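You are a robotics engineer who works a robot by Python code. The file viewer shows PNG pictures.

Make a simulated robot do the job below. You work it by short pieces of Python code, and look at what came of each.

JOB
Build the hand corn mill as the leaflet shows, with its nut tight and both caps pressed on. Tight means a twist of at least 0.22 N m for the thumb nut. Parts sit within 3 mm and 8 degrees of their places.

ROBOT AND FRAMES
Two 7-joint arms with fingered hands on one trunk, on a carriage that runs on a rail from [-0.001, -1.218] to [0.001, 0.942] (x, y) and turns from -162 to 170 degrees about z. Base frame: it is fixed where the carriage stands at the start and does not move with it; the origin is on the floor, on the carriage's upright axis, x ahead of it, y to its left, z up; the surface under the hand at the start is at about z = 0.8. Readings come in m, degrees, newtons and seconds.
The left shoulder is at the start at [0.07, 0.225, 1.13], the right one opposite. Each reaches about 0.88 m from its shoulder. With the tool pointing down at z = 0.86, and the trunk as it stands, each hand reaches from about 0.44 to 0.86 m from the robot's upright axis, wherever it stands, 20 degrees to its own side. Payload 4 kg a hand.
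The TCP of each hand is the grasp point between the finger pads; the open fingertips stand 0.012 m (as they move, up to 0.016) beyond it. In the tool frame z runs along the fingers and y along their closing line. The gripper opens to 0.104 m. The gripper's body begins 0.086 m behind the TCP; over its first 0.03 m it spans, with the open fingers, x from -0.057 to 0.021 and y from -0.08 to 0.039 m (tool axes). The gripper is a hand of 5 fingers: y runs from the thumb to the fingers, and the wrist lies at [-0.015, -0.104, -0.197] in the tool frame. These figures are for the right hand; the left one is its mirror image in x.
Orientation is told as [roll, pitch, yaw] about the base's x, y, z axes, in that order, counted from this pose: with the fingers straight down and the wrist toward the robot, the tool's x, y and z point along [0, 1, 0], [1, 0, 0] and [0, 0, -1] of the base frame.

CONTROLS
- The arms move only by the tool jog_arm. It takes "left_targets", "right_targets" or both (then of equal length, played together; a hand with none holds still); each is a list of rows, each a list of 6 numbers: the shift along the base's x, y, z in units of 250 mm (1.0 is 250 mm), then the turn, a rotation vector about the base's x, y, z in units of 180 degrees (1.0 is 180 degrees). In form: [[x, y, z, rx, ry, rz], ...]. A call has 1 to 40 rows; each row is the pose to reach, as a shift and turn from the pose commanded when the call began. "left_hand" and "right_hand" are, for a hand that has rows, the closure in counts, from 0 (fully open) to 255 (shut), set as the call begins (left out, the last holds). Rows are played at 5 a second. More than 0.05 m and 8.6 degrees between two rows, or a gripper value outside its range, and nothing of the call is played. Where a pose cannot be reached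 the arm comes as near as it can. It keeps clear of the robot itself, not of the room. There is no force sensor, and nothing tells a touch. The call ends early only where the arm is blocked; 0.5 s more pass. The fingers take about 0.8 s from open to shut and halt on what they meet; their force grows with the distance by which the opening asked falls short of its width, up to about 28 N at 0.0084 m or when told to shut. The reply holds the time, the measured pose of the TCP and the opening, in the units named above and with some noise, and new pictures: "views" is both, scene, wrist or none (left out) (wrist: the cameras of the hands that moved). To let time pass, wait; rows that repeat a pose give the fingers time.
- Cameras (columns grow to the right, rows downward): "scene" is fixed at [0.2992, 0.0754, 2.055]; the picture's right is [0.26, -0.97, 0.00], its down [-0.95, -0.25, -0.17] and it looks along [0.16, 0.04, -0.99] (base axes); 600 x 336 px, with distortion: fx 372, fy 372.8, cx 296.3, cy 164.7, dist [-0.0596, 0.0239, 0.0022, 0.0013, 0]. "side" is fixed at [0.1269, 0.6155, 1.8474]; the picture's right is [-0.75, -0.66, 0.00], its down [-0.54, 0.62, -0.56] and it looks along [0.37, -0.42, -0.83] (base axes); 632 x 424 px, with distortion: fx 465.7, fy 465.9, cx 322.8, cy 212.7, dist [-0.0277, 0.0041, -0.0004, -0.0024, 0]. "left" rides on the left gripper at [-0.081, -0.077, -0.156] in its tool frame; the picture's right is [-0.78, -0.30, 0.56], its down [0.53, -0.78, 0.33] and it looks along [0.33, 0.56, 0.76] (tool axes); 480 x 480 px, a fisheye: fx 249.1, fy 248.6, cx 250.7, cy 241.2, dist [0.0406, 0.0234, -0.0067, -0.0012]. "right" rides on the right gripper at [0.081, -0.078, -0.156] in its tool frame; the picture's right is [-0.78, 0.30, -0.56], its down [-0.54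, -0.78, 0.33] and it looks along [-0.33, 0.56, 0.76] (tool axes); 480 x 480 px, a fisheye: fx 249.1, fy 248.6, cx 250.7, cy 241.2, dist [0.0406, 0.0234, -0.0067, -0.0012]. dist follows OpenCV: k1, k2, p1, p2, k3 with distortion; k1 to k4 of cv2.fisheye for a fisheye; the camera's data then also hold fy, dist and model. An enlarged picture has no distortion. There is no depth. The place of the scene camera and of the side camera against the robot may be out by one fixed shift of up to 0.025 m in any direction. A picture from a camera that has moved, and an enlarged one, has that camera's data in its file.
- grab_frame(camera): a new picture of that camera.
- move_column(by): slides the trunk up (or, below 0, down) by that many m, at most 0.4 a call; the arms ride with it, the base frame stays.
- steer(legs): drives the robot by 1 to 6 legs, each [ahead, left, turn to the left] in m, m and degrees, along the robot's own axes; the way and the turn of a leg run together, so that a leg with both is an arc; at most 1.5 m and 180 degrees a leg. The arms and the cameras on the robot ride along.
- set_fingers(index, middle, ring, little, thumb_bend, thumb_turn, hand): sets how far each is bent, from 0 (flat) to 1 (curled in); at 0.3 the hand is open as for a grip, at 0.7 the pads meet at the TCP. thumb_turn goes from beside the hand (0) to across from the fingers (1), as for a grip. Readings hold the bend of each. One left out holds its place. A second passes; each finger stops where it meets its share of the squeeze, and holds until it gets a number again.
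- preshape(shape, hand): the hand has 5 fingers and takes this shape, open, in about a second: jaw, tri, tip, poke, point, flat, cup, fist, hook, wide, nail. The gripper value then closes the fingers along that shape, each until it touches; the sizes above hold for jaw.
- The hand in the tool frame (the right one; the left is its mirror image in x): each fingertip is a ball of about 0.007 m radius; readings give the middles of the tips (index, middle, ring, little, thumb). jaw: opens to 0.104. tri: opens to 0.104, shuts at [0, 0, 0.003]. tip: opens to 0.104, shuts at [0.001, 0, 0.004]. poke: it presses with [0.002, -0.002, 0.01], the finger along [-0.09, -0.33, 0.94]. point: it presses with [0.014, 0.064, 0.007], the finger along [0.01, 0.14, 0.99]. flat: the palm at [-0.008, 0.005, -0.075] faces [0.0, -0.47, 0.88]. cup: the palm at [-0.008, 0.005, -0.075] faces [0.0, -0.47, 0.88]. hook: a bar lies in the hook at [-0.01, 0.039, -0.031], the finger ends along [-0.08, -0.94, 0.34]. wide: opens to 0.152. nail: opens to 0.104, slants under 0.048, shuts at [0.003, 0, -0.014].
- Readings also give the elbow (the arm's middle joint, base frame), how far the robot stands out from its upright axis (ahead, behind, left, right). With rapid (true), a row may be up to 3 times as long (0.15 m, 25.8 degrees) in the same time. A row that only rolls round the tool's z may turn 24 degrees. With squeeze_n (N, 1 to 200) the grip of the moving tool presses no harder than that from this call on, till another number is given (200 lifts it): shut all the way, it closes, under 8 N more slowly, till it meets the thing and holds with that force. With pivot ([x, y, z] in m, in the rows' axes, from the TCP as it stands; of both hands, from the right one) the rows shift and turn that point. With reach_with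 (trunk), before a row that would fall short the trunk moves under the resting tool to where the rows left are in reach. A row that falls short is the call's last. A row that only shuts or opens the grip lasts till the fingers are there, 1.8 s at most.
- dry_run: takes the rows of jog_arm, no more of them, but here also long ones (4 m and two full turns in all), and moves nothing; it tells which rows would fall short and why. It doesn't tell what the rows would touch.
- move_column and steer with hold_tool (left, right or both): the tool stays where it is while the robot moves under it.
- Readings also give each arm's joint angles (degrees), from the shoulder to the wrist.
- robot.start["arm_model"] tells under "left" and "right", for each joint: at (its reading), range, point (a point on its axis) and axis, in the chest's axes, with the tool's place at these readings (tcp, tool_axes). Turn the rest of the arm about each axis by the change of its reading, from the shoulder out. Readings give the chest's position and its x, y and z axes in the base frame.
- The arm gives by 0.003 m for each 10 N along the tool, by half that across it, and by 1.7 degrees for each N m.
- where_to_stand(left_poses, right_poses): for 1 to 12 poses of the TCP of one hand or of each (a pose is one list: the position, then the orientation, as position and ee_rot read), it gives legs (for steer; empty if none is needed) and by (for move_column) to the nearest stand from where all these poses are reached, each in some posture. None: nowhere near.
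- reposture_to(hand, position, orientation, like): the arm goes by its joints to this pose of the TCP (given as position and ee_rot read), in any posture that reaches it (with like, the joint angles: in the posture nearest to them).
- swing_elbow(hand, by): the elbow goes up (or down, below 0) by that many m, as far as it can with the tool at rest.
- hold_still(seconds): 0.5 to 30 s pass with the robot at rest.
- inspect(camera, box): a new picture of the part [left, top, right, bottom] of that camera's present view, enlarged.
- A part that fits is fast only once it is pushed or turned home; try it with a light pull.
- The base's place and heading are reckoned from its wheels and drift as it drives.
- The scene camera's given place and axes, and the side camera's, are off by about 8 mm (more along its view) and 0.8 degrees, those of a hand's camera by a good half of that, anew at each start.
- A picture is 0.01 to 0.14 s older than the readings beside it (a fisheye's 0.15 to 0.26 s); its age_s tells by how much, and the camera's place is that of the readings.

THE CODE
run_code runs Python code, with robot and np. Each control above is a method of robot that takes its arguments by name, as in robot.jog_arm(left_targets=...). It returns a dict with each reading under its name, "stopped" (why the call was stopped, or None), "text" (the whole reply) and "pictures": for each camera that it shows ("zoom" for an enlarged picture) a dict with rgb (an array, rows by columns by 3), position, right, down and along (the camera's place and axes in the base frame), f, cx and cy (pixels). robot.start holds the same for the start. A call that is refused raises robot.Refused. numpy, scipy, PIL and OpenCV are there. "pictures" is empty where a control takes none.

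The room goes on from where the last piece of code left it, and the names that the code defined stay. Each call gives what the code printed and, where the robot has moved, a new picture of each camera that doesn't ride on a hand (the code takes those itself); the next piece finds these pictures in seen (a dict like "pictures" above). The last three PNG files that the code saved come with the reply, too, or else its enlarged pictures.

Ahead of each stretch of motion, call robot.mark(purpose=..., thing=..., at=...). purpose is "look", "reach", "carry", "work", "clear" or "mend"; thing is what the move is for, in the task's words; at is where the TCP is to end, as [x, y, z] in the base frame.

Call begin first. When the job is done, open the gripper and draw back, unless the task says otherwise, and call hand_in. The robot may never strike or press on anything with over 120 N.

Request:
begin()

```text
The code runs in /workdir/runs/start0.
time: 0.0
left_position: [0.5958, 0.1795, 1.1443]
left_ee_rot: [0.1, 0.0, 0.0]
left_opening: 0.1035
left_shape: jaw
left_bend: [0.3, 0.3, 0.3, 0.3, 0.3, 0.97]
left_fingertips: [[-0.0063, 0.0582, 0.0022], [0.0116, 0.0583, 0.0043], [0.0275, 0.0588, -0.0004], [0.043, 0.0579, -0.0186], [-0.0005, -0.0592, 0.0015]]
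left_joint angles: [86.5, 32.2, -45.7, 95.7, 56.6, -109.7, 44.2]
left_elbow: [0.3647, 0.3965, 1.1244]
right_position: [0.4843, -0.3742, 1.1175]
right_ee_rot: [0.0, 0.0, 0.0]
right_opening: 0.1036
right_shape: jaw
right_bend: [0.3, 0.3, 0.3, 0.3, 0.3, 0.97]
right_fingertips: [[0.0064, 0.0577, 0.0023], [-0.0107, 0.0585, 0.0044], [-0.0278, 0.0591, -0.0005], [-0.0432, 0.0564, -0.0187], [-0.0001, -0.0584, 0.002]]
right_joint angles: [-2.2, 115.1, 19.6, 113.3, 100.4, -62.5, 33.5]
right_elbow: [0.0946, -0.5288, 1.2799]
trunk travel left (down, up): [-0.625, 0.315]
robot x, y, heading: [0.0004, -0.0011, 0.1]
stands out: [0.672, 0.228, 1.162, 1.439]
chest position: [0.0009, -0.0011, 1.1301]
chest axes: [[1.0, 0.0, 0.0], [0.0, 1.0, 0.0], [0.0, 0.0, 1.0]]
at 0 s; pictures: scene, side
```

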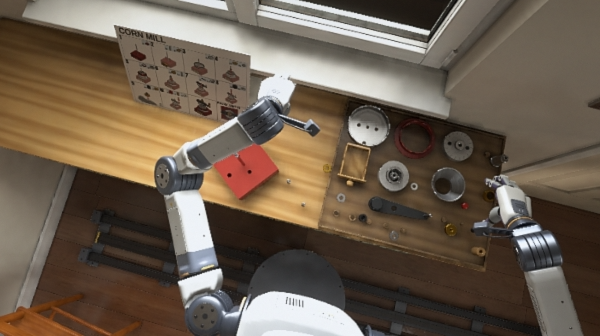

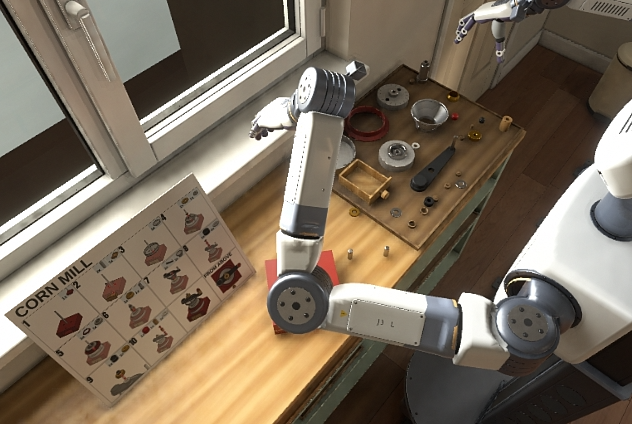

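```python
import numpy as np, cv2
from PIL import Image
print(robot.start.keys())
print(robot.start['arm_model'])
for k,v in robot.start['pictures'].items():
    print(k,{a:(b if a!='rgb' else b.shape) for a,b in v.items()})
r=robot.inspect(camera='side',box=[0,170,260,410])
print({a:(b if a!='rgb' else b.shape) for a,b in r['pictures']['zoom'].items()})
r=robot.inspect(camera='scene',box=[105,15,260,130])
```

```text
dict_keys(['stopped', 'text', 'time', 'left_position', 'left_ee_rot', 'left_opening', 'left_shape', 'left_bend', 'left_fingertips', 'left_joint angles', 'left_elbow', 'right_position', 'right_ee_rot', 'right_opening', 'right_shape', 'right_bend', 'right_fingertips', 'right_joint angles', 'right_elbow', 'trunk travel left (down, up)', 'robot x, y, heading', 'stands out', 'chest position', 'chest axes', 'pictures', 'arm_model'])
{'left': {'at': [86.53, 32.2, -45.74, 95.67, 56.6, -109.65, 44.16], 'range': [[-66.0, 170.0], [-23.0, 147.0], [-147.0, 147.0], [2.0, 144.0], [-164.0, 164.0], [-115.0, 115.0], [-172.0, 172.0]], 'point': [[0.07, 0.155, 0.0], [0.07, 0.225, 0.0], [0.1561, 0.2793, -0.0052], [0.3656, 0.394, -0.004], [0.4178, 0.3363, 0.0655], [0.4913, 0.1936, 0.2124], [0.5244, 0.1936, 0.1685]], 'axis': [[0.0, -1.0, 0.0], [0.0606, 0.0, 0.9982], [-0.8447, -0.5329, 0.0513], [0.3278, -0.5906, -0.7374], [-0.3377, 0.6558, -0.6753], [-0.5561, -0.7178, -0.4189], [-0.6016, -0.0001, 0.7988]], 'slides': [False, False, False, False, False, False, False], 'tcp': [0.5957, 0.1786, 0.0152], 'tool_axes': [[-0.0005, 1.0, -0.0002], [1.0, 0.0005, -0.0003], [-0.0003, -0.0002, -1.0]]}, 'right': {'at': [-2.2, 115.14, 19.61, 113.35, 100.37, -62.55, 33.47], 'range': [[-66.0, 170.0], [-23.0, 147.0], [-147.0, 147.0], [2.0, 144.0], [-164.0, 164.0], [-115.0, 115.0], [-172.0, 172.0]], 'point':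 [[0.07, -0.155, 0.0], [0.07, -0.225, 0.0], [0.0716, -0.3174, 0.0433], [0.0946, -0.53, 0.1497], [0.1914, -0.4953, 0.1675], [0.3803, -0.3888, 0.1843], [0.4134, -0.3888, 0.1404]], 'axis': [[0.0, -1.0, 0.0], [-0.9993, 0.0, 0.0383], [0.0163, -0.9053, 0.4245], [-0.3026, 0.4002, 0.865], [0.8685, 0.4897, 0.0773], [0.4407, -0.8341, 0.3319], [0.6018, 0.0002, -0.7986]], 'slides': [False, False, False, False, False, False, False], 'tcp': [0.4848, -0.3737, -0.0129], 'tool_axes': [[-0.0003, 1.0, 0.0], [1.0, 0.0003, 0.0], [0.0, 0.0, -1.0]]}}
scene {'position': array([0.2992, 0.0754, 2.055 ]), 'right': array([ 0.2571, -0.9664,  0.    ]), 'down': array([-0.9525, -0.2535, -0.1686]), 'along': array([ 0.1629,  0.0434, -0.9857]), 'f': 372.0, 'cx': 296.3, 'cy': 164.7, 'fy': 372.8, 'dist': array([-0.0596,  0.0239,  0.0022,  0.0013,  0.    ]), 'model': 'radial', 'age_s': 0.025, 'rgb': (336, 600, 3)}
right {'position': array([ 0.4073, -0.2934,  1.2724]), 'right': array([ 0.2958, -0.7751,  0.5584]), 'down': array([-0.7768, -0.5354, -0.3317]), 'along': array([ 0.556 , -0.3356, -0.7604]), 'f': 249.1, 'cx': 250.7, 'cy': 241.2, 'fy': 248.6, 'dist': array([ 0.0406,  0.0234, -0.0067, -0.0012]), 'model': 'fisheye', 'age_s': 0.171, 'rgb': (480, 480, 3)}
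left {'position': array([0.518 , 0.0965, 1.3004]), 'right': array([-0.2963, -0.7759, -0.557 ]), 'down': array([-0.7775,  0.5346, -0.3311]), 'along': array([ 0.5547,  0.335 , -0.7616]), 'f': 249.1, 'cx': 250.7, 'cy': 241.2, 'fy': 248.6, 'dist': array([ 0.0406,  0.0234, -0.0067, -0.0012]), 'model': 'fisheye', 'age_s': 0.196, 'rgb': (480, 480, 3)}
side {'position': array([0.1269, 0.6155, 1.8474]), 'right': array([-0.7526, -0.6585,  0.    ]), 'down': array([-0.5444,  0.6223, -0.5625]), 'along': array([ 0.3704, -0.4233, -0.8268]), 'f': 465.7, 'cx': 322.8, 'cy': 212.7, 'fy': 465.9, 'dist': array([-0.0277,  0.0041, -0.0004, -0.0024,  0.    ]), 'model': 'radial', 'age_s': 0.023, 'rgb': (424, 632, 3)}
{'position': array([0.1269, 0.6155, 1.8474]), 'right': array([-0.7526, -0.6585,  0.    ]), 'down': array([-0.5444,  0.6223, -0.5625]), 'along': array([ 0.3704, -0.4233, -0.8268]), 'f': 807.2, 'cx': 570.7, 'cy': 74.4, 'age_s': 0.023, 'rgb': (421, 632, 3)}
at 0 s; pictures: 002_zoom.png, 003_zoom.png
```

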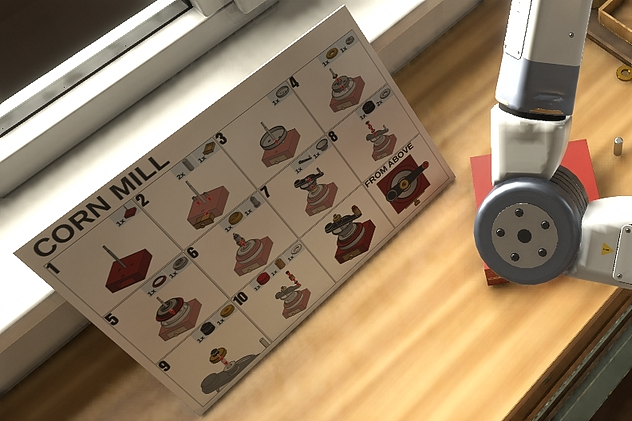

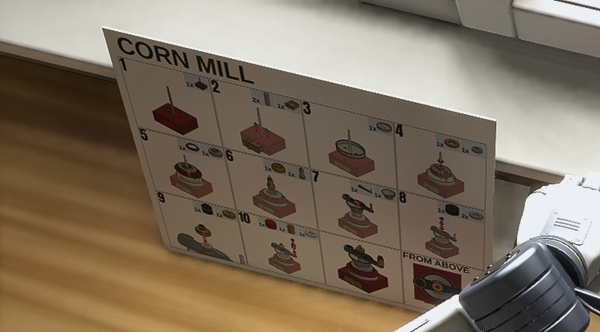

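```python
def camvec(c): return np.array(c['position']),np.array(c['right']),np.array(c['down']),np.array(c['along'])
def ray(c,u,v):
    p,r,d,a=camvec(c)
    fx=c['f'];fy=c.get('fy',fx)
    if c.get('model')=='fisheye':
        K=np.array([[fx,0,c['cx']],[0,fy,c['cy']],[0,0,1.]])
        xy=cv2.fisheye.undistortPoints(np.array([[[u,v]]],float),K,np.array(c['dist'],float))[0,0]
    elif c.get('model')=='radial':
        K=np.array([[fx,0,c['cx']],[0,fy,c['cy']],[0,0,1.]])
        xy=cv2.undistortPoints(np.array([[[u,v]]],float),K,np.array(c['dist'],float))[0,0]
    else: xy=np.array([(u-c['cx'])/fx,(v-c['cy'])/fy])
    w=r*xy[0]+d*xy[1]+a
    return p,w/np.linalg.norm(w)
def proj(c,P):
    p,r,d,a=camvec(c)
    P=np.atleast_2d(np.array(P,float))-p
    X=np.stack([P@r,P@d,P@a],1)
    fx=c['f'];fy=c.get('fy',fx)
    x=X[:,0]/X[:,2];y=X[:,1]/X[:,2]
    if c.get('model')=='fisheye':
        rr=np.hypot(X[:,0],X[:,1]);th=np.arctan2(rr,X[:,2]);k=c['dist']
        td=th*(1+k[0]*th**2+k[1]*th**4+k[2]*th**6+k[3]*th**8)
        x=X[:,0]/np.maximum(rr,1e-9)*td;y=X[:,1]/np.maximum(rr,1e-9)*td
    elif c.get('model')=='radial':
        k1,k2,p1,p2,k3=c['dist'];r2=x*x+y*y;s=1+k1*r2+k2*r2**2+k3*r2**3
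        x,y=x*s+2*p1*x*y+p2*(r2+2*x*x),y*s+p1*(r2+2*y*y)+2*p2*x*y
    return np.stack([fx*x+c['cx'],fy*y+c['cy']],1)
def onz(c,u,v,z):
    p,w=ray(c,u,v);return p+w*(z-p[2])/w[2]
def tri(*obs):
    A=np.zeros((3,3));b=np.zeros(3);R=[]
    for c,u,v in obs:
        p,w=ray(c,u,v);M=np.eye(3)-np.outer(w,w);A+=M;b+=M@p;R.append((p,M))
    X=np.linalg.solve(A,b)
    return X,[round(float(np.linalg.norm(M@(X-p))),4) for p,M in R]
def zoom(cam,box): return robot.inspect(camera=cam,box=[int(b) for b in box])['pictures']['zoom']
def save(img,name): Image.fromarray(np.asarray(img).astype(np.uint8)).save(name)
S0=robot.start['pictures']
zl=r['pictures']['zoom']
zs=zoom('side',[0,170,260,410])
print(tri((zl,103,27),(zs,14,251)),tri((zl,496,121),(zs,346,5)),tri((zl,164,249),(zs,202,415)))
```

```text
(array([0.73067572, 0.7429547 , 1.08865406]), [0.0102, 0.0102]) (array([0.73382292, 0.32622074, 1.08468091]), [0.0063, 0.0063]) (array([0.58212626, 0.74497207, 0.82654908]), [0.0097, 0.0097])
at 0 s; pictures: 004_zoom.png
```

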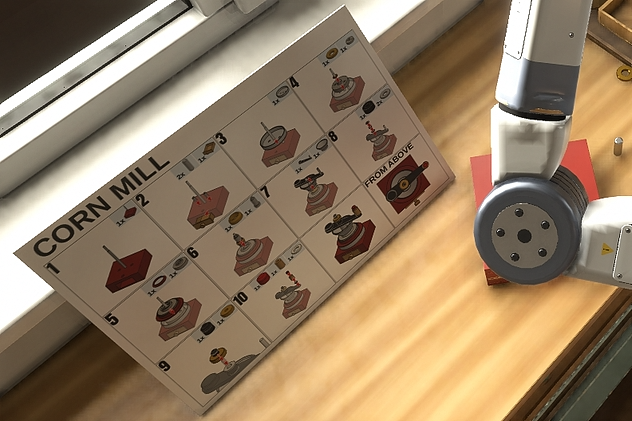

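```python
cor=np.float32([[14,251],[346,5],[456,183],[202,415]])
W,H=1680,1200
Hm=cv2.getPerspectiveTransform(np.float32([[0,0],[W,0],[W,H],[0,H]]),cor)
def rect(cam,z0,Hm,x0,y0,x1,y1,sc=1.0,navg=3):
    full=S0[cam]
    xs,ys=np.meshgrid(np.arange(x0,x1,1/sc),np.arange(y0,y1,1/sc))
    q=cv2.perspectiveTransform(np.stack([xs,ys],-1).reshape(-1,1,2).astype(np.float64),Hm).reshape(-1,2)
    p,rr,d,a=camvec(z0)
    D=p+np.outer((q[:,0]-z0['cx'])/z0['f'],rr)+np.outer((q[:,1]-z0['cy'])/z0['f'],d)+a
    uv=proj(full,D)
    box=[max(0,uv[:,0].min()-2),max(0,uv[:,1].min()-2),uv[:,0].max()+2,uv[:,1].max()+2]
    acc=0
    for i in range(navg):
        z=zoom(cam,box)
        m=proj(z,D).reshape(xs.shape+(2,)).astype(np.float32)
        acc=acc+cv2.remap(z['rgb'],m[...,0],m[...,1],cv2.INTER_CUBIC).astype(float)
    return acc/navg
def bright(im,g=1.0):
    im=im/np.percentile(im,97,axis=(0,1))*245
    return 255*(np.clip(im,0,255)/255)**g
rows=[]
for j,(y0,y1) in enumerate([(130,500),(470,840),(820,1190)]):
    row=[rect('side',zs,Hm,x0,y0,x0+420,y1,sc=1.2) for x0 in (20,425,830,1240)]
    rows.append(row)
    save(bright(np.vstack([np.hstack(row[:2]),np.hstack(row[2:])]),0.85),f'leaf{j}.png')
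```

```text
at 0 s; pictures: leaf0.png, leaf1.png, leaf2.png
```

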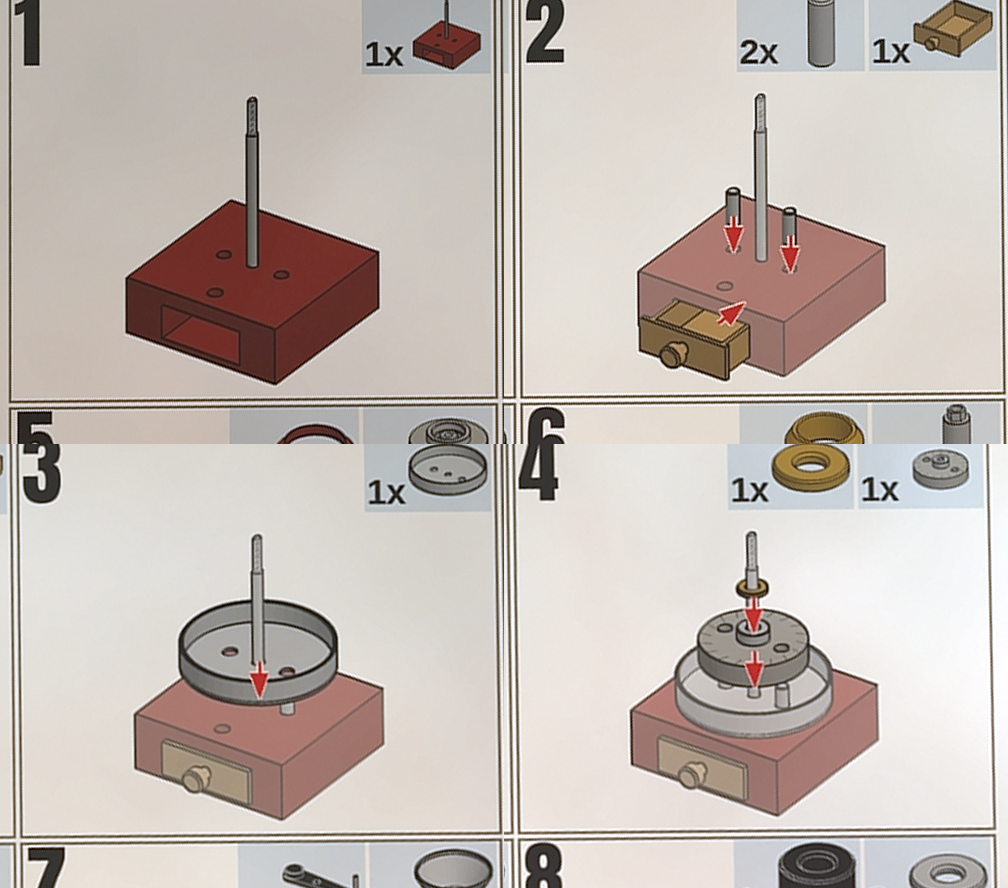

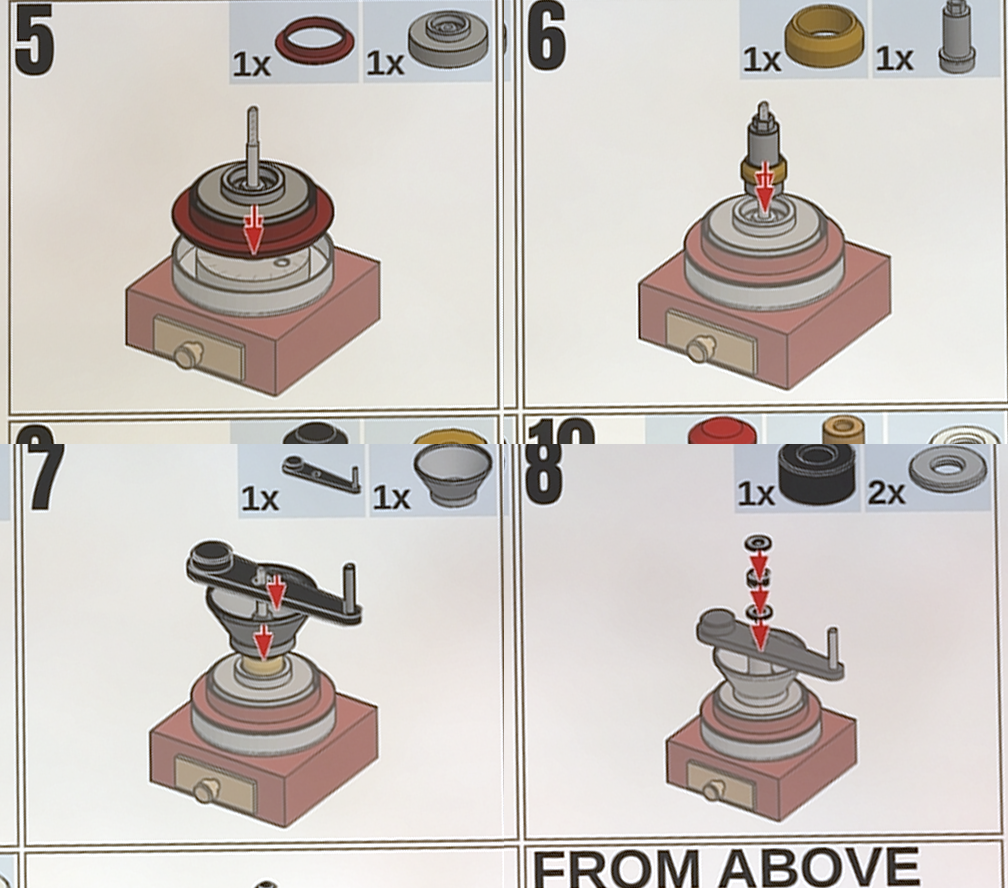

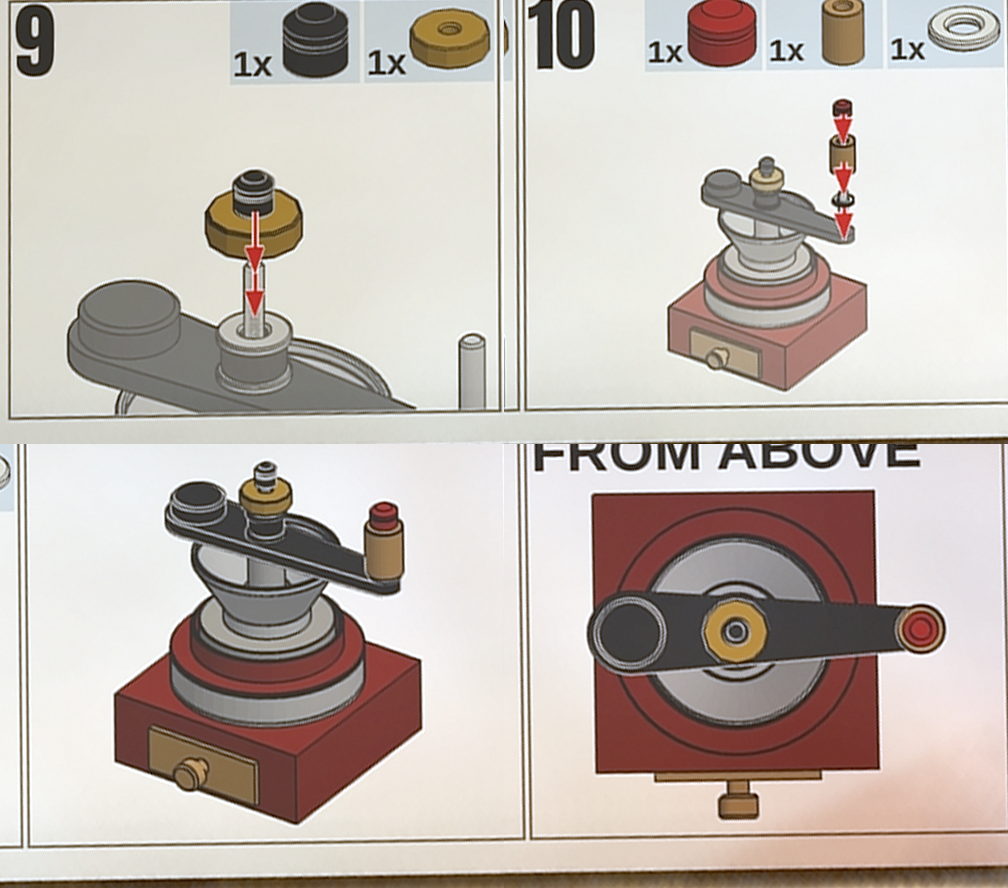

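```python
def panel(i,j,sc=2.0):
    x0=(10,420,830,1240)[j];y0=(95,450,800)[i]
    return bright(rect('side',zs,Hm,x0,y0,x0+430,y0+380,sc=sc,navg=4),0.75)
save(np.hstack([panel(0,3),panel(1,0)]),'p1.png')
save(np.hstack([panel(1,1),panel(1,2)]),'p2.png')
save(np.hstack([panel(1,3),panel(0,2)]),'p3.png')
```

```text
at 0 s; pictures: p1.png, p2.png, p3.png
```

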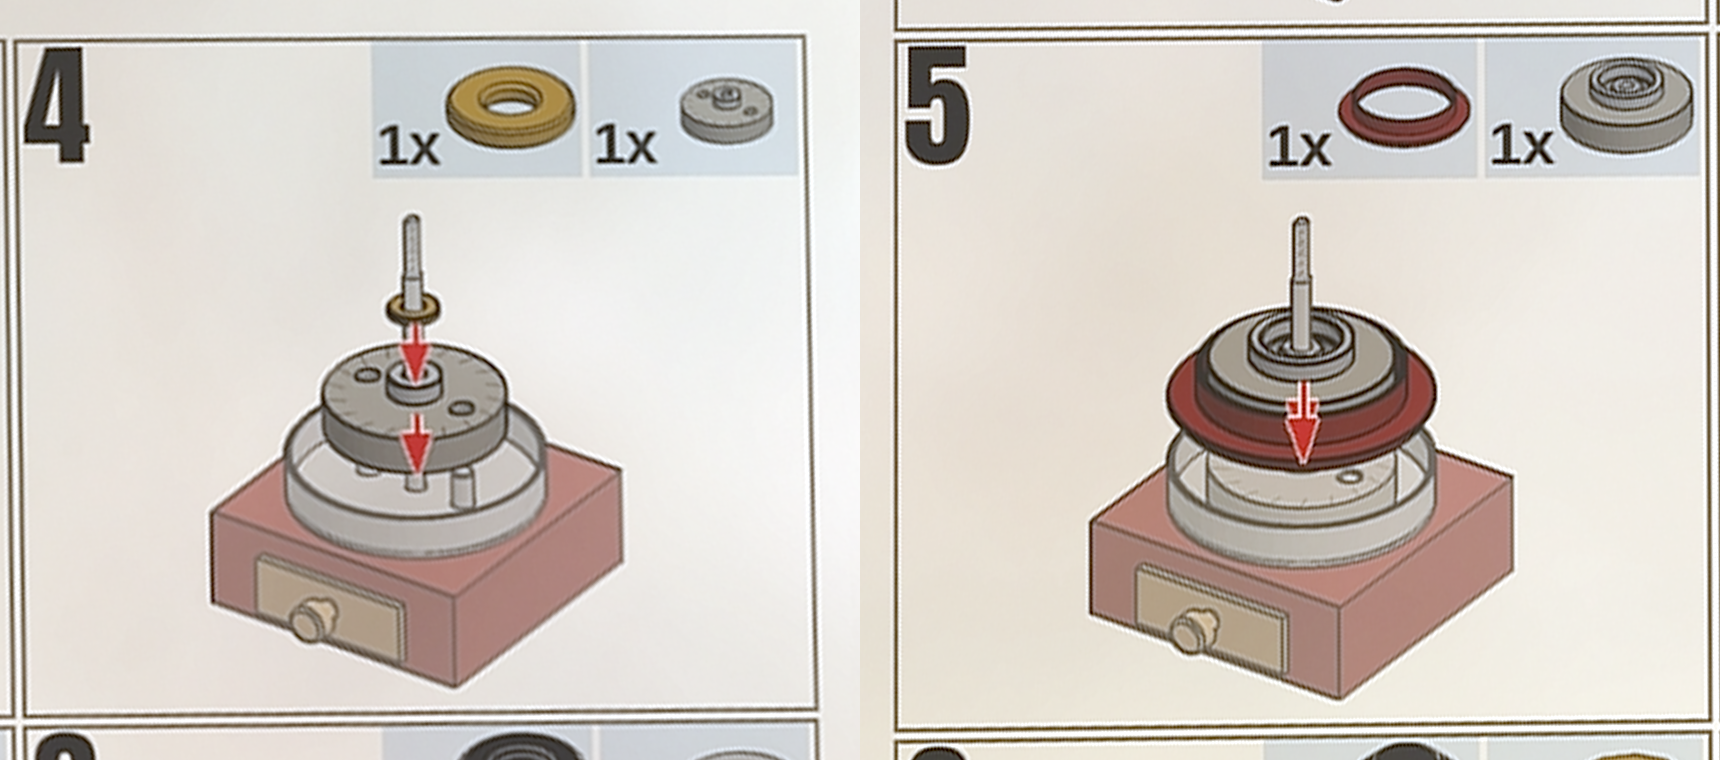

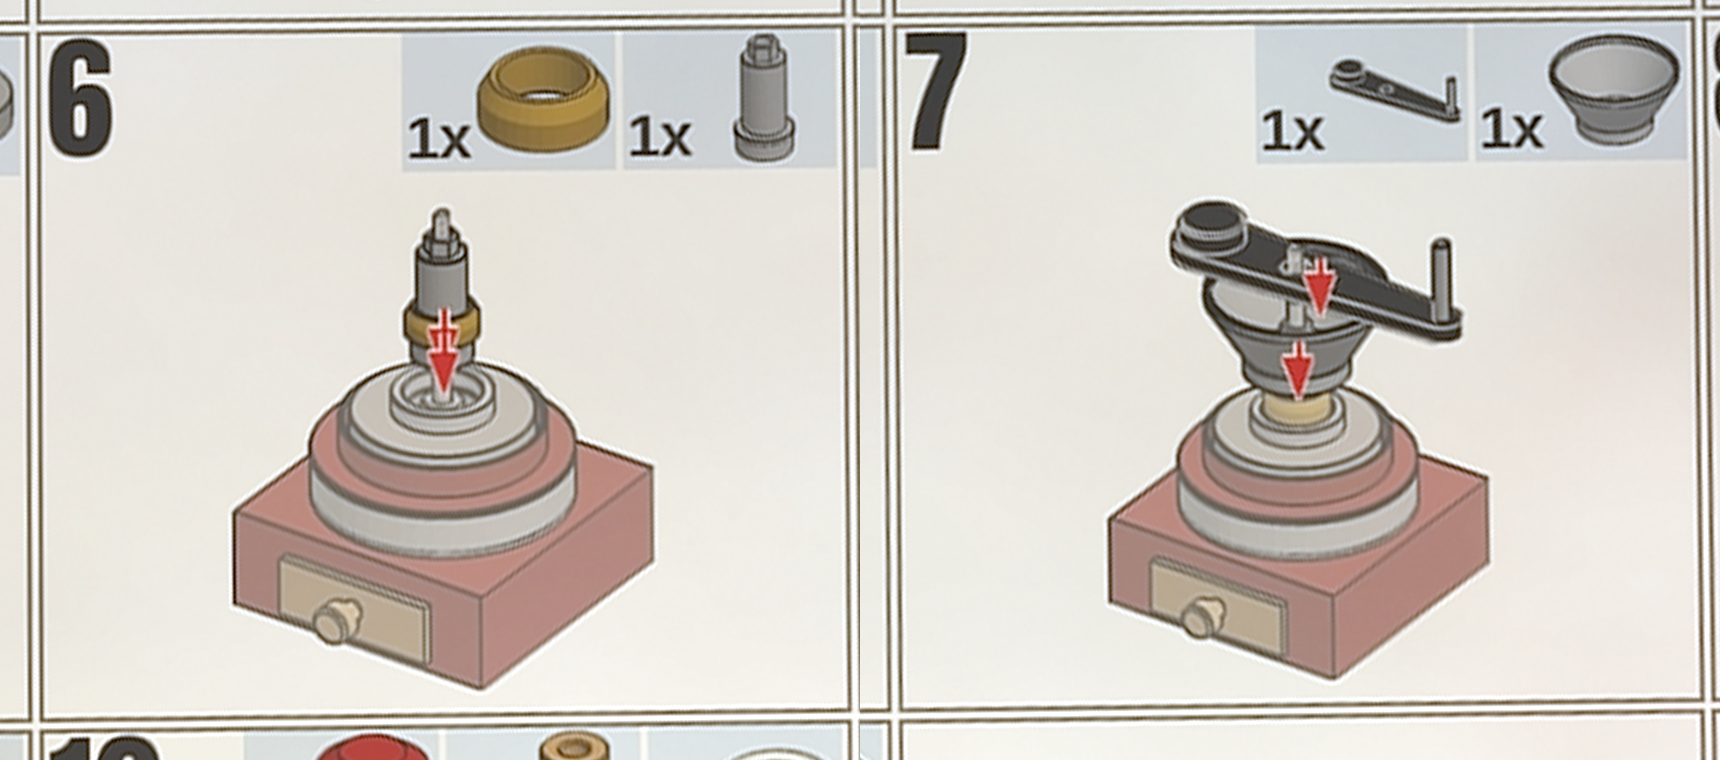

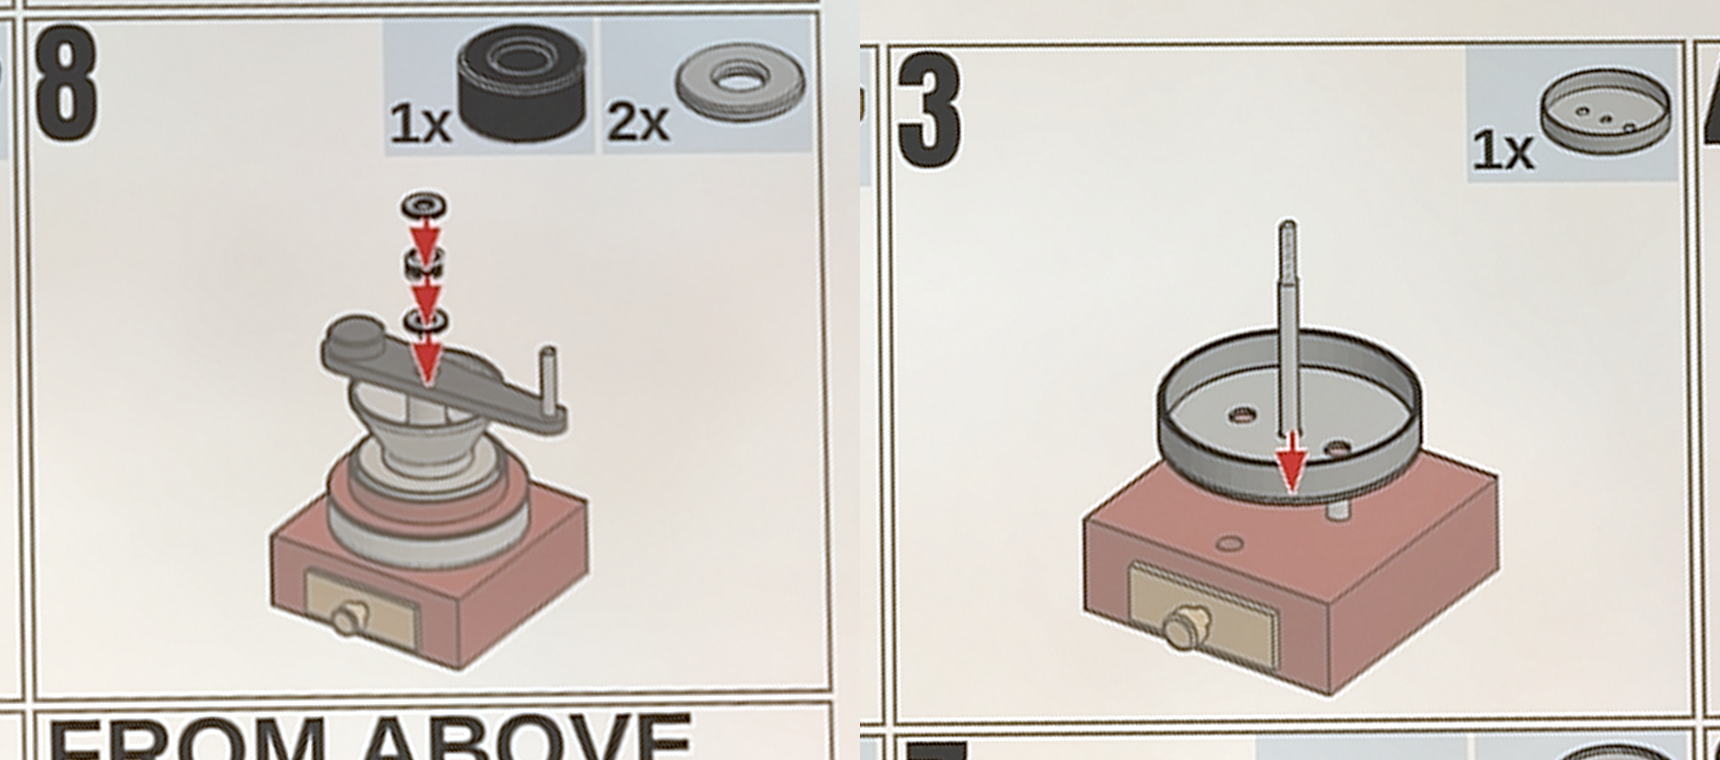

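```python
def zavg(cam,box,n=4,up=1.5,g=0.8):
    zz=[zoom(cam,box) for i in range(n)]
    z=dict(zz[0]);im=np.mean([q['rgb'].astype(float) for q in zz],0)
    if up!=1:
        im=cv2.resize(im,None,fx=up,fy=up,interpolation=cv2.INTER_CUBIC)
        z['f']=z['f']*up;z['cx']=(z['cx']+.5)*up-.5;z['cy']=(z['cy']+.5)*up-.5
    z['rgb']=(255*(np.clip(im,0,255)/255)**g).astype(np.uint8)
    return z
zA=zavg('scene',[315,95,515,275],up=2.5);save(zA['rgb'],'a.png')
zB=zavg('side',[330,55,530,260],up=2.2);save(zB['rgb'],'b.png')
zC=zavg('scene',[205,135,345,215],up=2);save(zC['rgb'],'c.png')
```

```text
at 0 s; pictures: a.png, b.png, c.png
```

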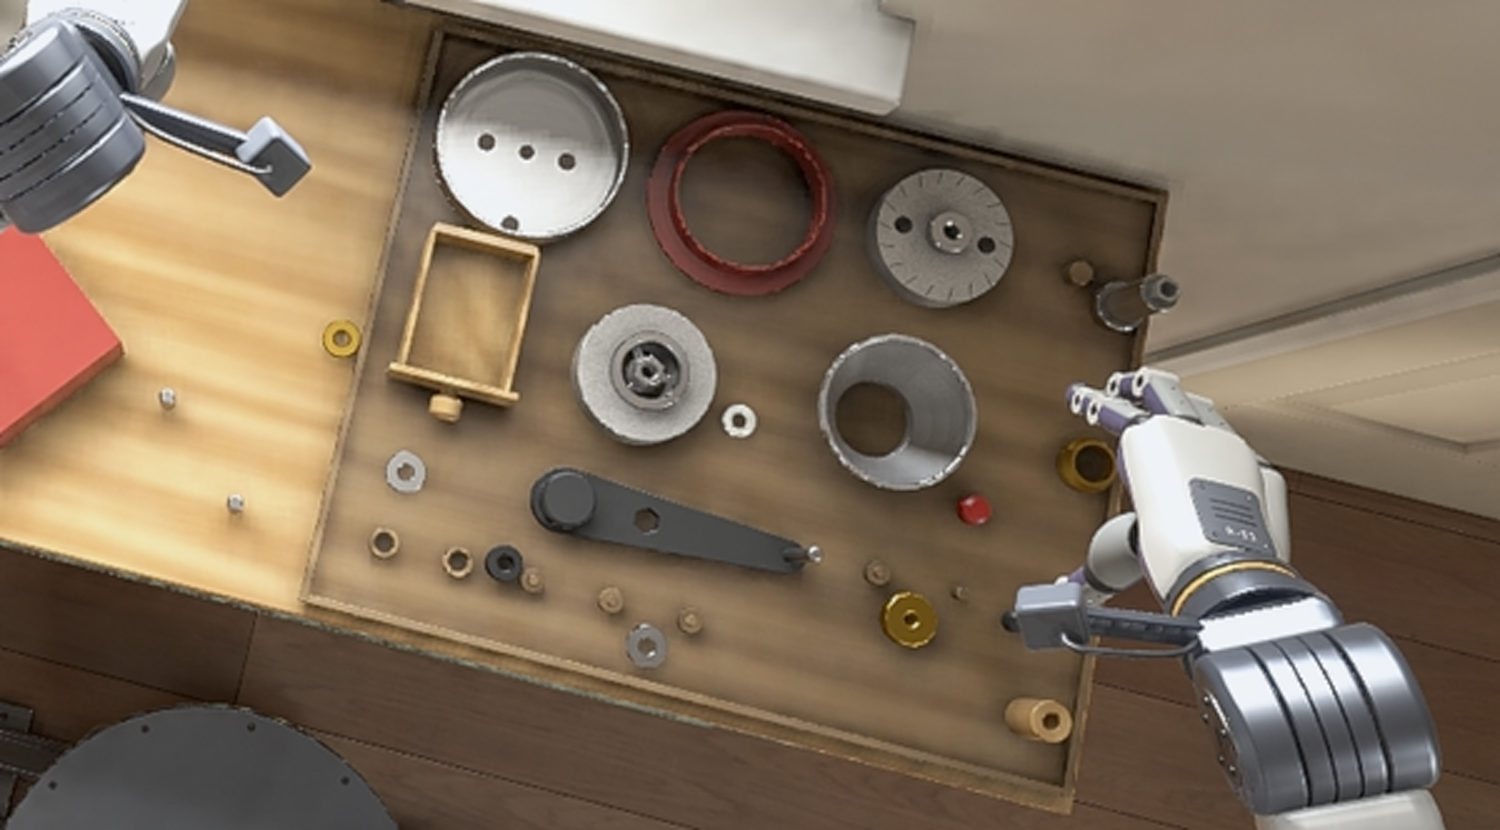

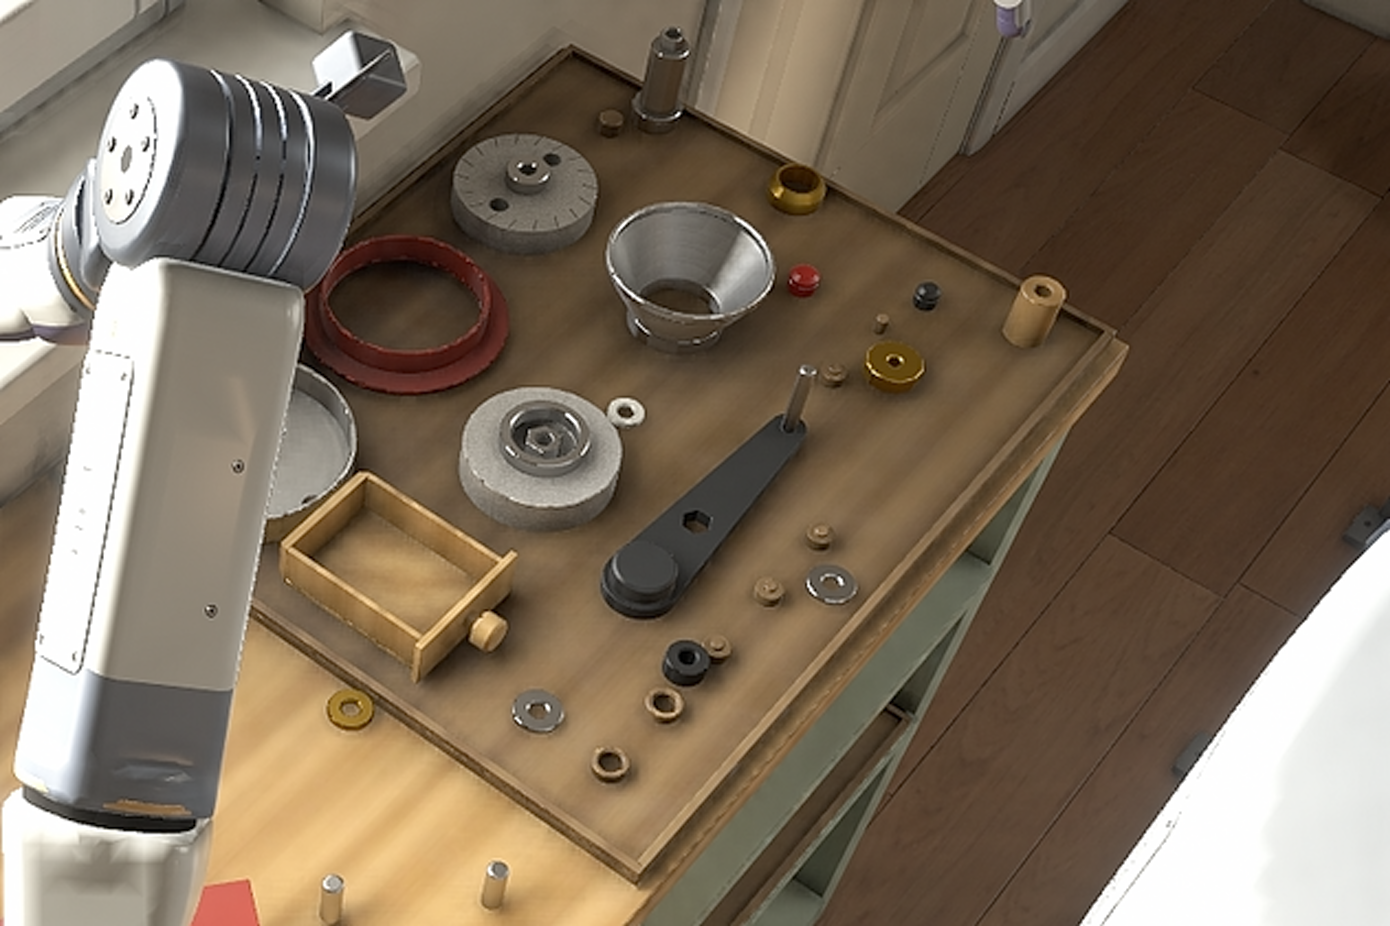

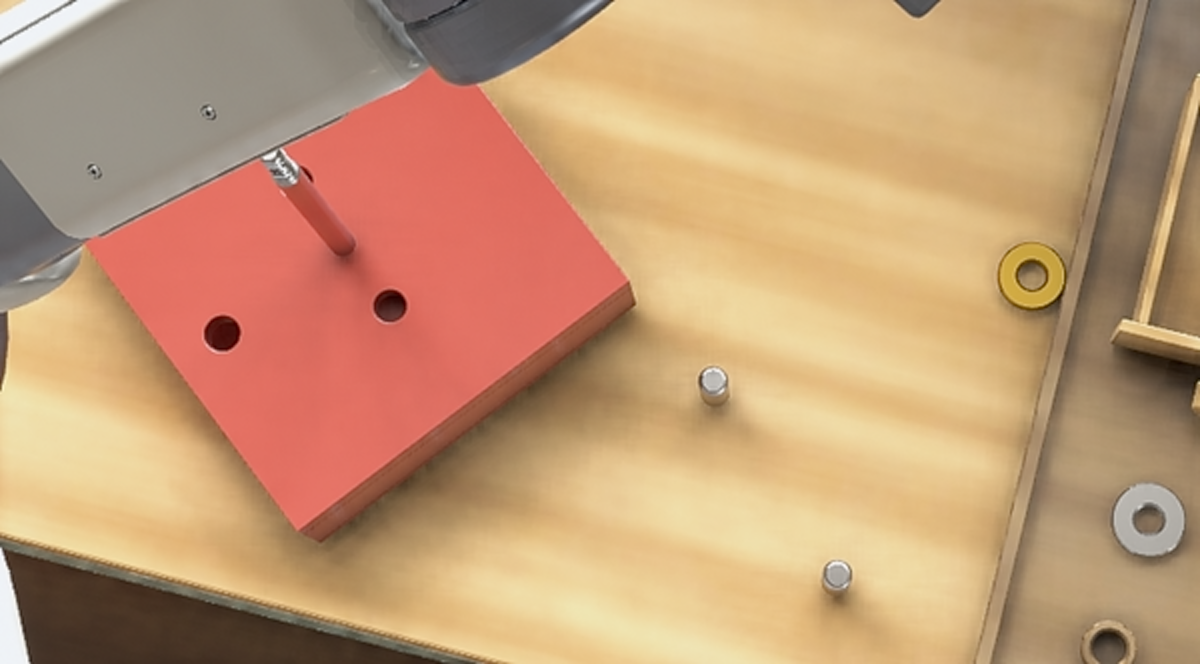

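```python
zL=zavg('left',[0,0,480,480],n=2,up=2);zR=zavg('right',[0,0,480,480],n=2,up=2)
gl=robot.grab_frame(camera='left');gr=robot.grab_frame(camera='right')
print(gl.keys())
im=np.hstack([gl['pictures']['left']['rgb'],gr['pictures']['right']['rgb']])
save(cv2.resize(im,None,fx=2,fy=2,interpolation=cv2.INTER_CUBIC),'a.png')
print({k:v for k,v in zL.items() if k!='rgb'})
```

```text
dict_keys(['stopped', 'text', 'taken', 'pictures'])
{'position': array([0.518 , 0.0965, 1.3004]), 'right': array([-0.2963, -0.7759, -0.557 ]), 'down': array([-0.7775,  0.5346, -0.3311]), 'along': array([ 0.5547,  0.335 , -0.7616]), 'f': 223.8, 'cx': 480.1, 'cy': 480.1, 'age_s': 0.196}
at 0 s; pictures: a.png
```

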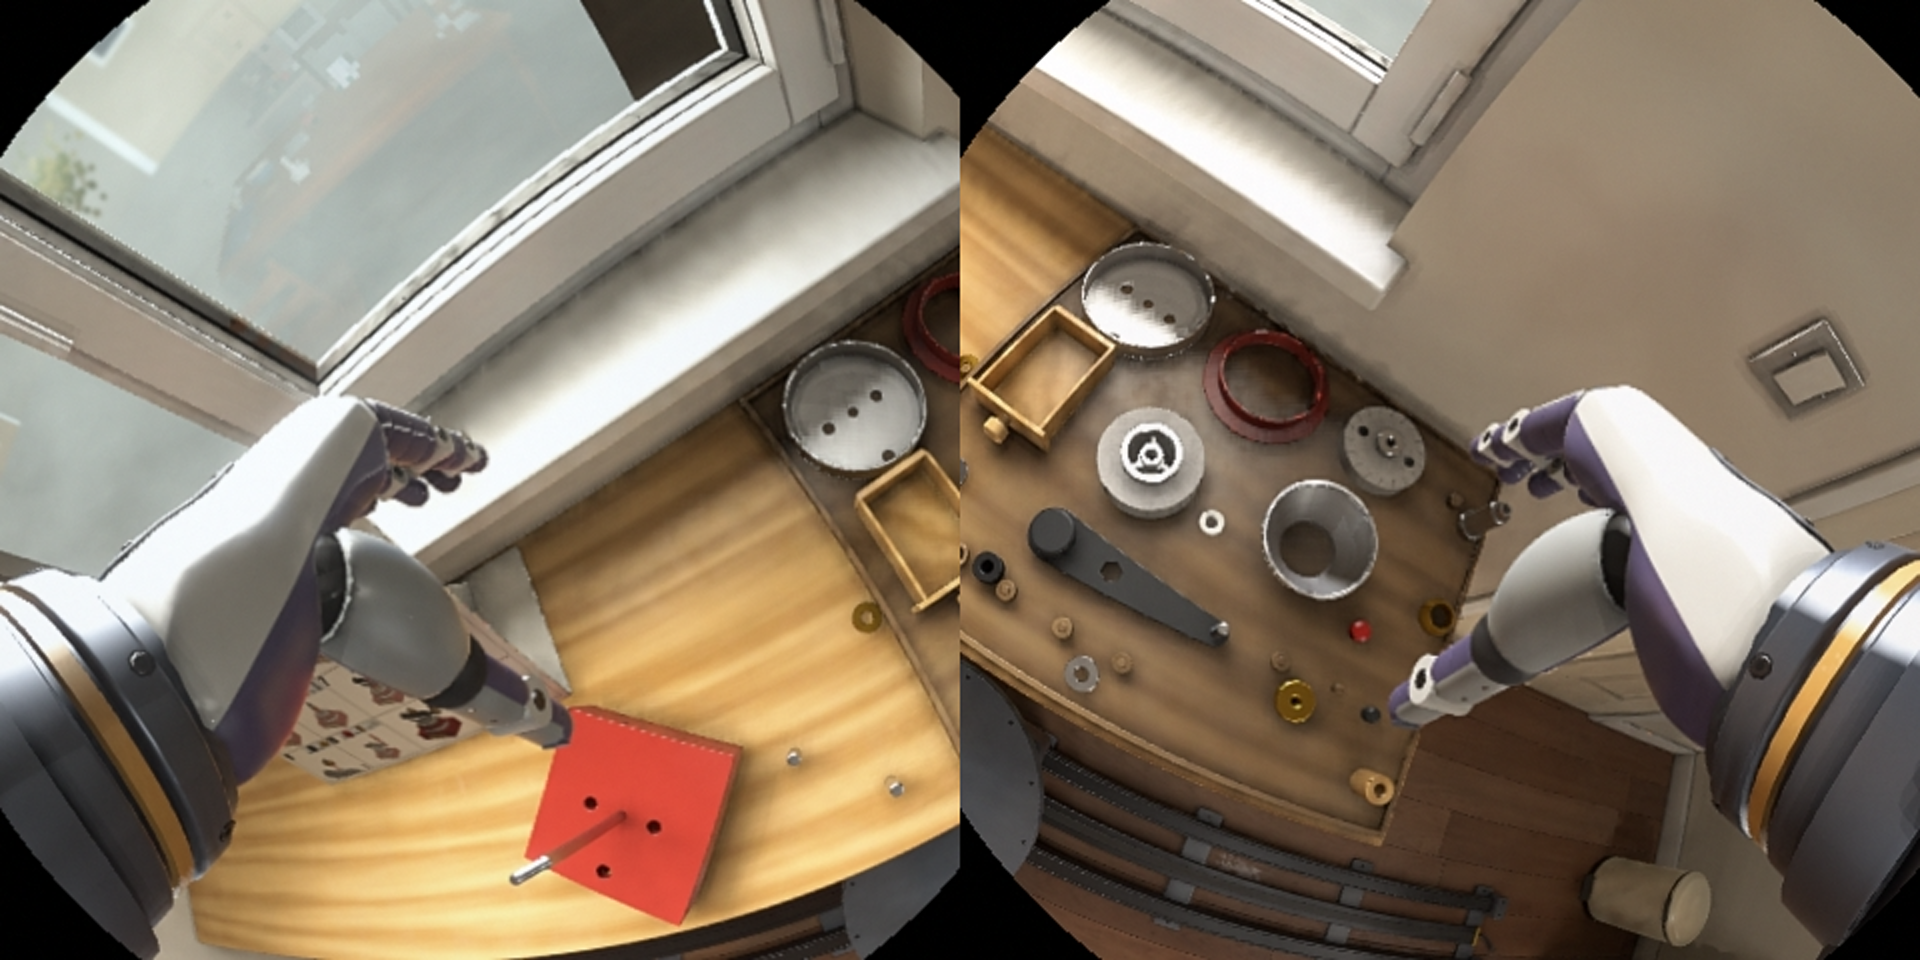

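```python
np.set_printoptions(precision=4,suppress=True,linewidth=160)
cL=gl['pictures']['left'];cR=gr['pictures']['right']
def L(u,v): return (cL,u/2-.25,v/2-.25)
def Rr(u,v): return (cR,(u-960)/2-.25,v/2-.25)
pts={
'brassw':[(zA,341,338),(zB,350,708),L(866,617)],
'dowel1':[(zA,167,395),(zB,333,883),L(795,759)],
'dowel2':[(zA,236,502),(zB,497,869),L(897,790)],
'wash1':[(zA,405,470),(zB,538,709)],
'wash2':[(zA,646,646),(zB,831,582),Rr(1081,674)],
'spacer':[(zA,504,563),(zB,687,657),Rr(987,566)],
'white':[(zA,739,420),(zB,626,410),Rr(1211,521)],
'upper':[(zA,651,370),(zB,545,437),Rr(1151,453)],
'lower':[(zA,952,231),(zB,528,168),Rr(1390,441)],
'nut':[(zA,911,619),(zB,895,360),Rr(1295,702)],
'grip':[(zA,1050,721),(zB,1043,290),Rr(1379,790)],
'sleeve':[(zA,1166,290),(zB,674,34),Rr(1501,511)],
'redcap':[(zA,975,509),(zB,804,274),Rr(1361,631)],
'blackcap':[(zB,927,290),Rr(1372,714)],
'collar':[(zA,1092,464),(zB,798,180),Rr(1440,616)],
'crankpin':[(zA,815,554),(zB,808,370),Rr(1221,629)],
'crankhex':[(zA,647,519),(zB,697,520),Rr(1111,571)],
'crankw':[(zA,568,499),(zB,644,566),Rr(1050,532)],
'panc':[(zA,527,152),L(852,411),Rr(1148,304)],
'hopper':[(zA,898,411),(zB,691,262),Rr(1320,540)],
'ring':[(zA,747,197),(zB,406,293),Rr(1272,375)],
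'spindle':[(zC,272,157),L(515,879)],
'hole1':[(zC,390,306),L(654,826)],
'chute':[(zC,222,333),L(603,870)],
'cornerA':[(zC,629,281),L(741,748)],
'cornerB':[(zC,301,530),L(681,925)],
}
for k,o in pts.items(): print(k,*tri(*o))
```

```text
brassw [0.5268 0.0299 0.8138] [0.007, 0.0026, 0.0058]
dowel1 [0.4496 0.1411 0.8382] [0.0072, 0.0031, 0.0047]
dowel2 [0.3873 0.0742 0.836 ] [0.0069, 0.0036, 0.0057]
wash1 [ 0.4379 -0.0396  0.8246] [0.0026, 0.0026]
wash2 [ 0.3647 -0.2441  0.81  ] [0.0072, 0.0033, 0.0082]
spacer [ 0.397  -0.1308  0.8171] [0.0087, 0.003, 0.0081]
white [ 0.5396 -0.2733  0.82  ] [0.0057, 0.0008, 0.0052]
upper [ 0.5543 -0.1977  0.8452] [0.0062, 0.0015, 0.0049]
lower [ 0.7038 -0.3824  0.8578] [0.0021, 0.0022, 0.0018]
nut [ 0.428  -0.4141  0.8349] [0.0041, 0.0034, 0.0071]
grip [ 0.382  -0.5118  0.8545] [0.004, 0.0057, 0.0091]
sleeve [ 0.6817 -0.5125  0.9038] [0.0026, 0.0034, 0.0058]
redcap [ 0.5147 -0.4423  0.8383] [0.0027, 0.002, 0.0046]
blackcap [ 0.4484 -0.4875  0.8329] [0.0056, 0.0056]
collar [ 0.565 -0.512  0.846] [0.0018, 0.0019, 0.0031]
crankpin [ 0.4503 -0.3248  0.8802] [0.0049, 0.0021, 0.0064]
crankhex [ 0.4523 -0.2232  0.8211] [0.0067, 0.0021, 0.0068]
crankw [ 0.4514 -0.1631  0.83  ] [0.0076, 0.0024, 0.0059]
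panc [ 0.7079 -0.0767  0.7957] [0.0068, 0.0023, 0.0057]
hopper [ 0.5606 -0.3625  0.8761] [0.0022, 0.0004, 0.0024]
ring [ 0.6987 -0.2415  0.8419] [0.007, 0.0047, 0.0044]
spindle [0.4602 0.2989 1.0263] [0.0062, 0.0062]
hole1 [0.4413 0.2774 0.8349] [0.0053, 0.0053]
chute [0.4141 0.3388 0.8395] [0.0063, 0.0063]
cornerA [0.4785 0.1879 0.7922] [0.0007, 0.0007]
cornerB [0.3449 0.286  0.8385] [0.0048, 0.0048]
at 0 s; pictures: none, as the robot has not moved
```

```python
from scipy.spatial.transform import Rotation as Ro
from scipy.optimize import least_squares
CAL={k:np.zeros(6) for k in ('scene','side','left','right')}
def Rm(c):
    M=np.stack([c['right'],c['down'],c['along']],1);u,s,vt=np.linalg.svd(M);return u@vt
def fix(c,cal=None,extra=None):
    d=(cal or CAL)[c['name']]
    if extra is not None: d=d+extra
    R=Rm(c);o=dict(c);o['position']=np.array(c['position'])+R@d[:3]
    R=R@Ro.from_rotvec(d[3:]).as_matrix();o['right'],o['down'],o['along']=R.T
    return o
for z,n in ((zA,'scene'),(zC,'scene'),(zB,'side'),(cL,'left'),(cR,'right')): z['name']=n
_zoom=lambda cam,box: robot.inspect(camera=cam,box=[int(round(b)) for b in box])['pictures']['zoom']
def zoom(cam,box):
    z=dict(_zoom(cam,box));z['name']=cam;return z
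def frame(cam):
    z=dict(robot.grab_frame(camera=cam)['pictures'][cam]);z['name']=cam;return z
def obs(c,u,v):   # raw pose and ray in camera axes
    p,w=ray(c,u,v);R=Rm(c);return dict(name=c['name'],p=np.array(p),R=R,w=R.T@w)
OB=[(k,obs(*o)) for k,os in pts.items() for o in os]
names=list(pts);X0=np.array([tri(*pts[k])[0] for k in names])
cams=list(CAL)
def res(x):
    r=[];X=x[24:].reshape(-1,3)
    for i,c in enumerate(cams):
        d=x[6*i:6*i+6];s=(0.015,0.014) if i<2 else (0.003,0.006)
        r+=list(d[:3]/s[0])+list(d[3:]/s[1])
    for k,o in OB:
        d=x[6*cams.index(o['name']):][:6]
        p=o['p']+o['R']@d[:3];w=o['R']@Ro.from_rotvec(d[3:]).apply(o['w'])
        v=X[names.index(k)]-p;r+=list((v-w*(v@w))/0.0008)
    return np.array(r)
s=least_squares(res,np.r_[np.zeros(24),X0.ravel()],loss='soft_l1')
for i,c in enumerate(cams): CAL[c]=s.x[6*i:6*i+6];print(c,CAL[c][:3]*1e3,np.degrees(CAL[c][3:]))
P={}
for k,o in pts.items():
    P[k],e=tri(*[(fix(c),u,v) for c,u,v in o]);print(k,P[k],e)
```

```text
scene [  5.3702 -11.2139   1.1794] [ 0.0676 -0.1985  0.4643]
side [-2.0298 -1.3264  9.4245] [-0.4954 -0.2242 -0.3182]
left [0.9638 0.0543 2.2821] [ 0.1872 -0.138  -0.2157]
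right [ 0.5903  0.1486 -4.2138] [ 0.0063 -0.1631  0.0117]
brassw [0.5358 0.0298 0.793 ] [0.0005, 0.0002, 0.0004]
dowel1 [0.4564 0.1437 0.8244] [0.0007, 0.0003, 0.001]
dowel2 [0.3934 0.0764 0.8249] [0.0006, 0.0003, 0.0005]
wash1 [ 0.4488 -0.0402  0.8006] [0.0007, 0.0007]
wash2 [ 0.3686 -0.2408  0.7984] [0.0004, 0.0002, 0.0003]
spacer [ 0.4011 -0.1256  0.8082] [0.0008, 0.0004, 0.0008]
white [ 0.5482 -0.273   0.7994] [0.0001, 0.0003, 0.0003]
upper [ 0.5622 -0.1945  0.8294] [0.0007, 0.0007, 0.0005]
lower [ 0.7203 -0.3886  0.8302] [0.0009, 0.0009, 0.0009]
nut [ 0.4344 -0.4191  0.811 ] [0.0003, 0.0001, 0.0004]
grip [ 0.3871 -0.5182  0.8333] [0.0003, 0.0002, 0.0004]
sleeve [ 0.7016 -0.5289  0.8695] [0.0012, 0.001, 0.0021]
redcap [ 0.5258 -0.4529  0.8056] [0.0005, 0.0002, 0.0004]
blackcap [ 0.4544 -0.4975  0.8043] [0.0001, 0.0001]
collar [ 0.5804 -0.5298  0.8068] [0.0007, 0.0003, 0.0007]
crankpin [ 0.457  -0.3261  0.86  ] [0.0005, 0.0002, 0.0004]
crankhex [ 0.4578 -0.2202  0.8065] [0.0003, 0.0005, 0.0002]
crankw [ 0.4565 -0.1586  0.8183] [0.0001, 0.0009, 0.0009]
panc [ 0.7122 -0.0747  0.7969] [0.0006, 0.0004, 0.0003]
hopper [ 0.5727 -0.3681  0.8484] [0.0011, 0.0004, 0.0009]
ring [ 0.711  -0.2404  0.8224] [0.0012, 0.0008, 0.0008]
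spindle [0.4684 0.2962 1.032 ] [0.0003, 0.0003]
hole1 [0.45   0.274  0.8495] [0.0003, 0.0003]
chute [0.4234 0.3359 0.8489] [0.0006, 0.0006]
cornerA [0.4856 0.1843 0.8246] [0.0028, 0.0028]
cornerB [0.3557 0.2833 0.8504] [0.0001, 0.0001]
at 0 s; pictures: none, as the robot has not moved
```

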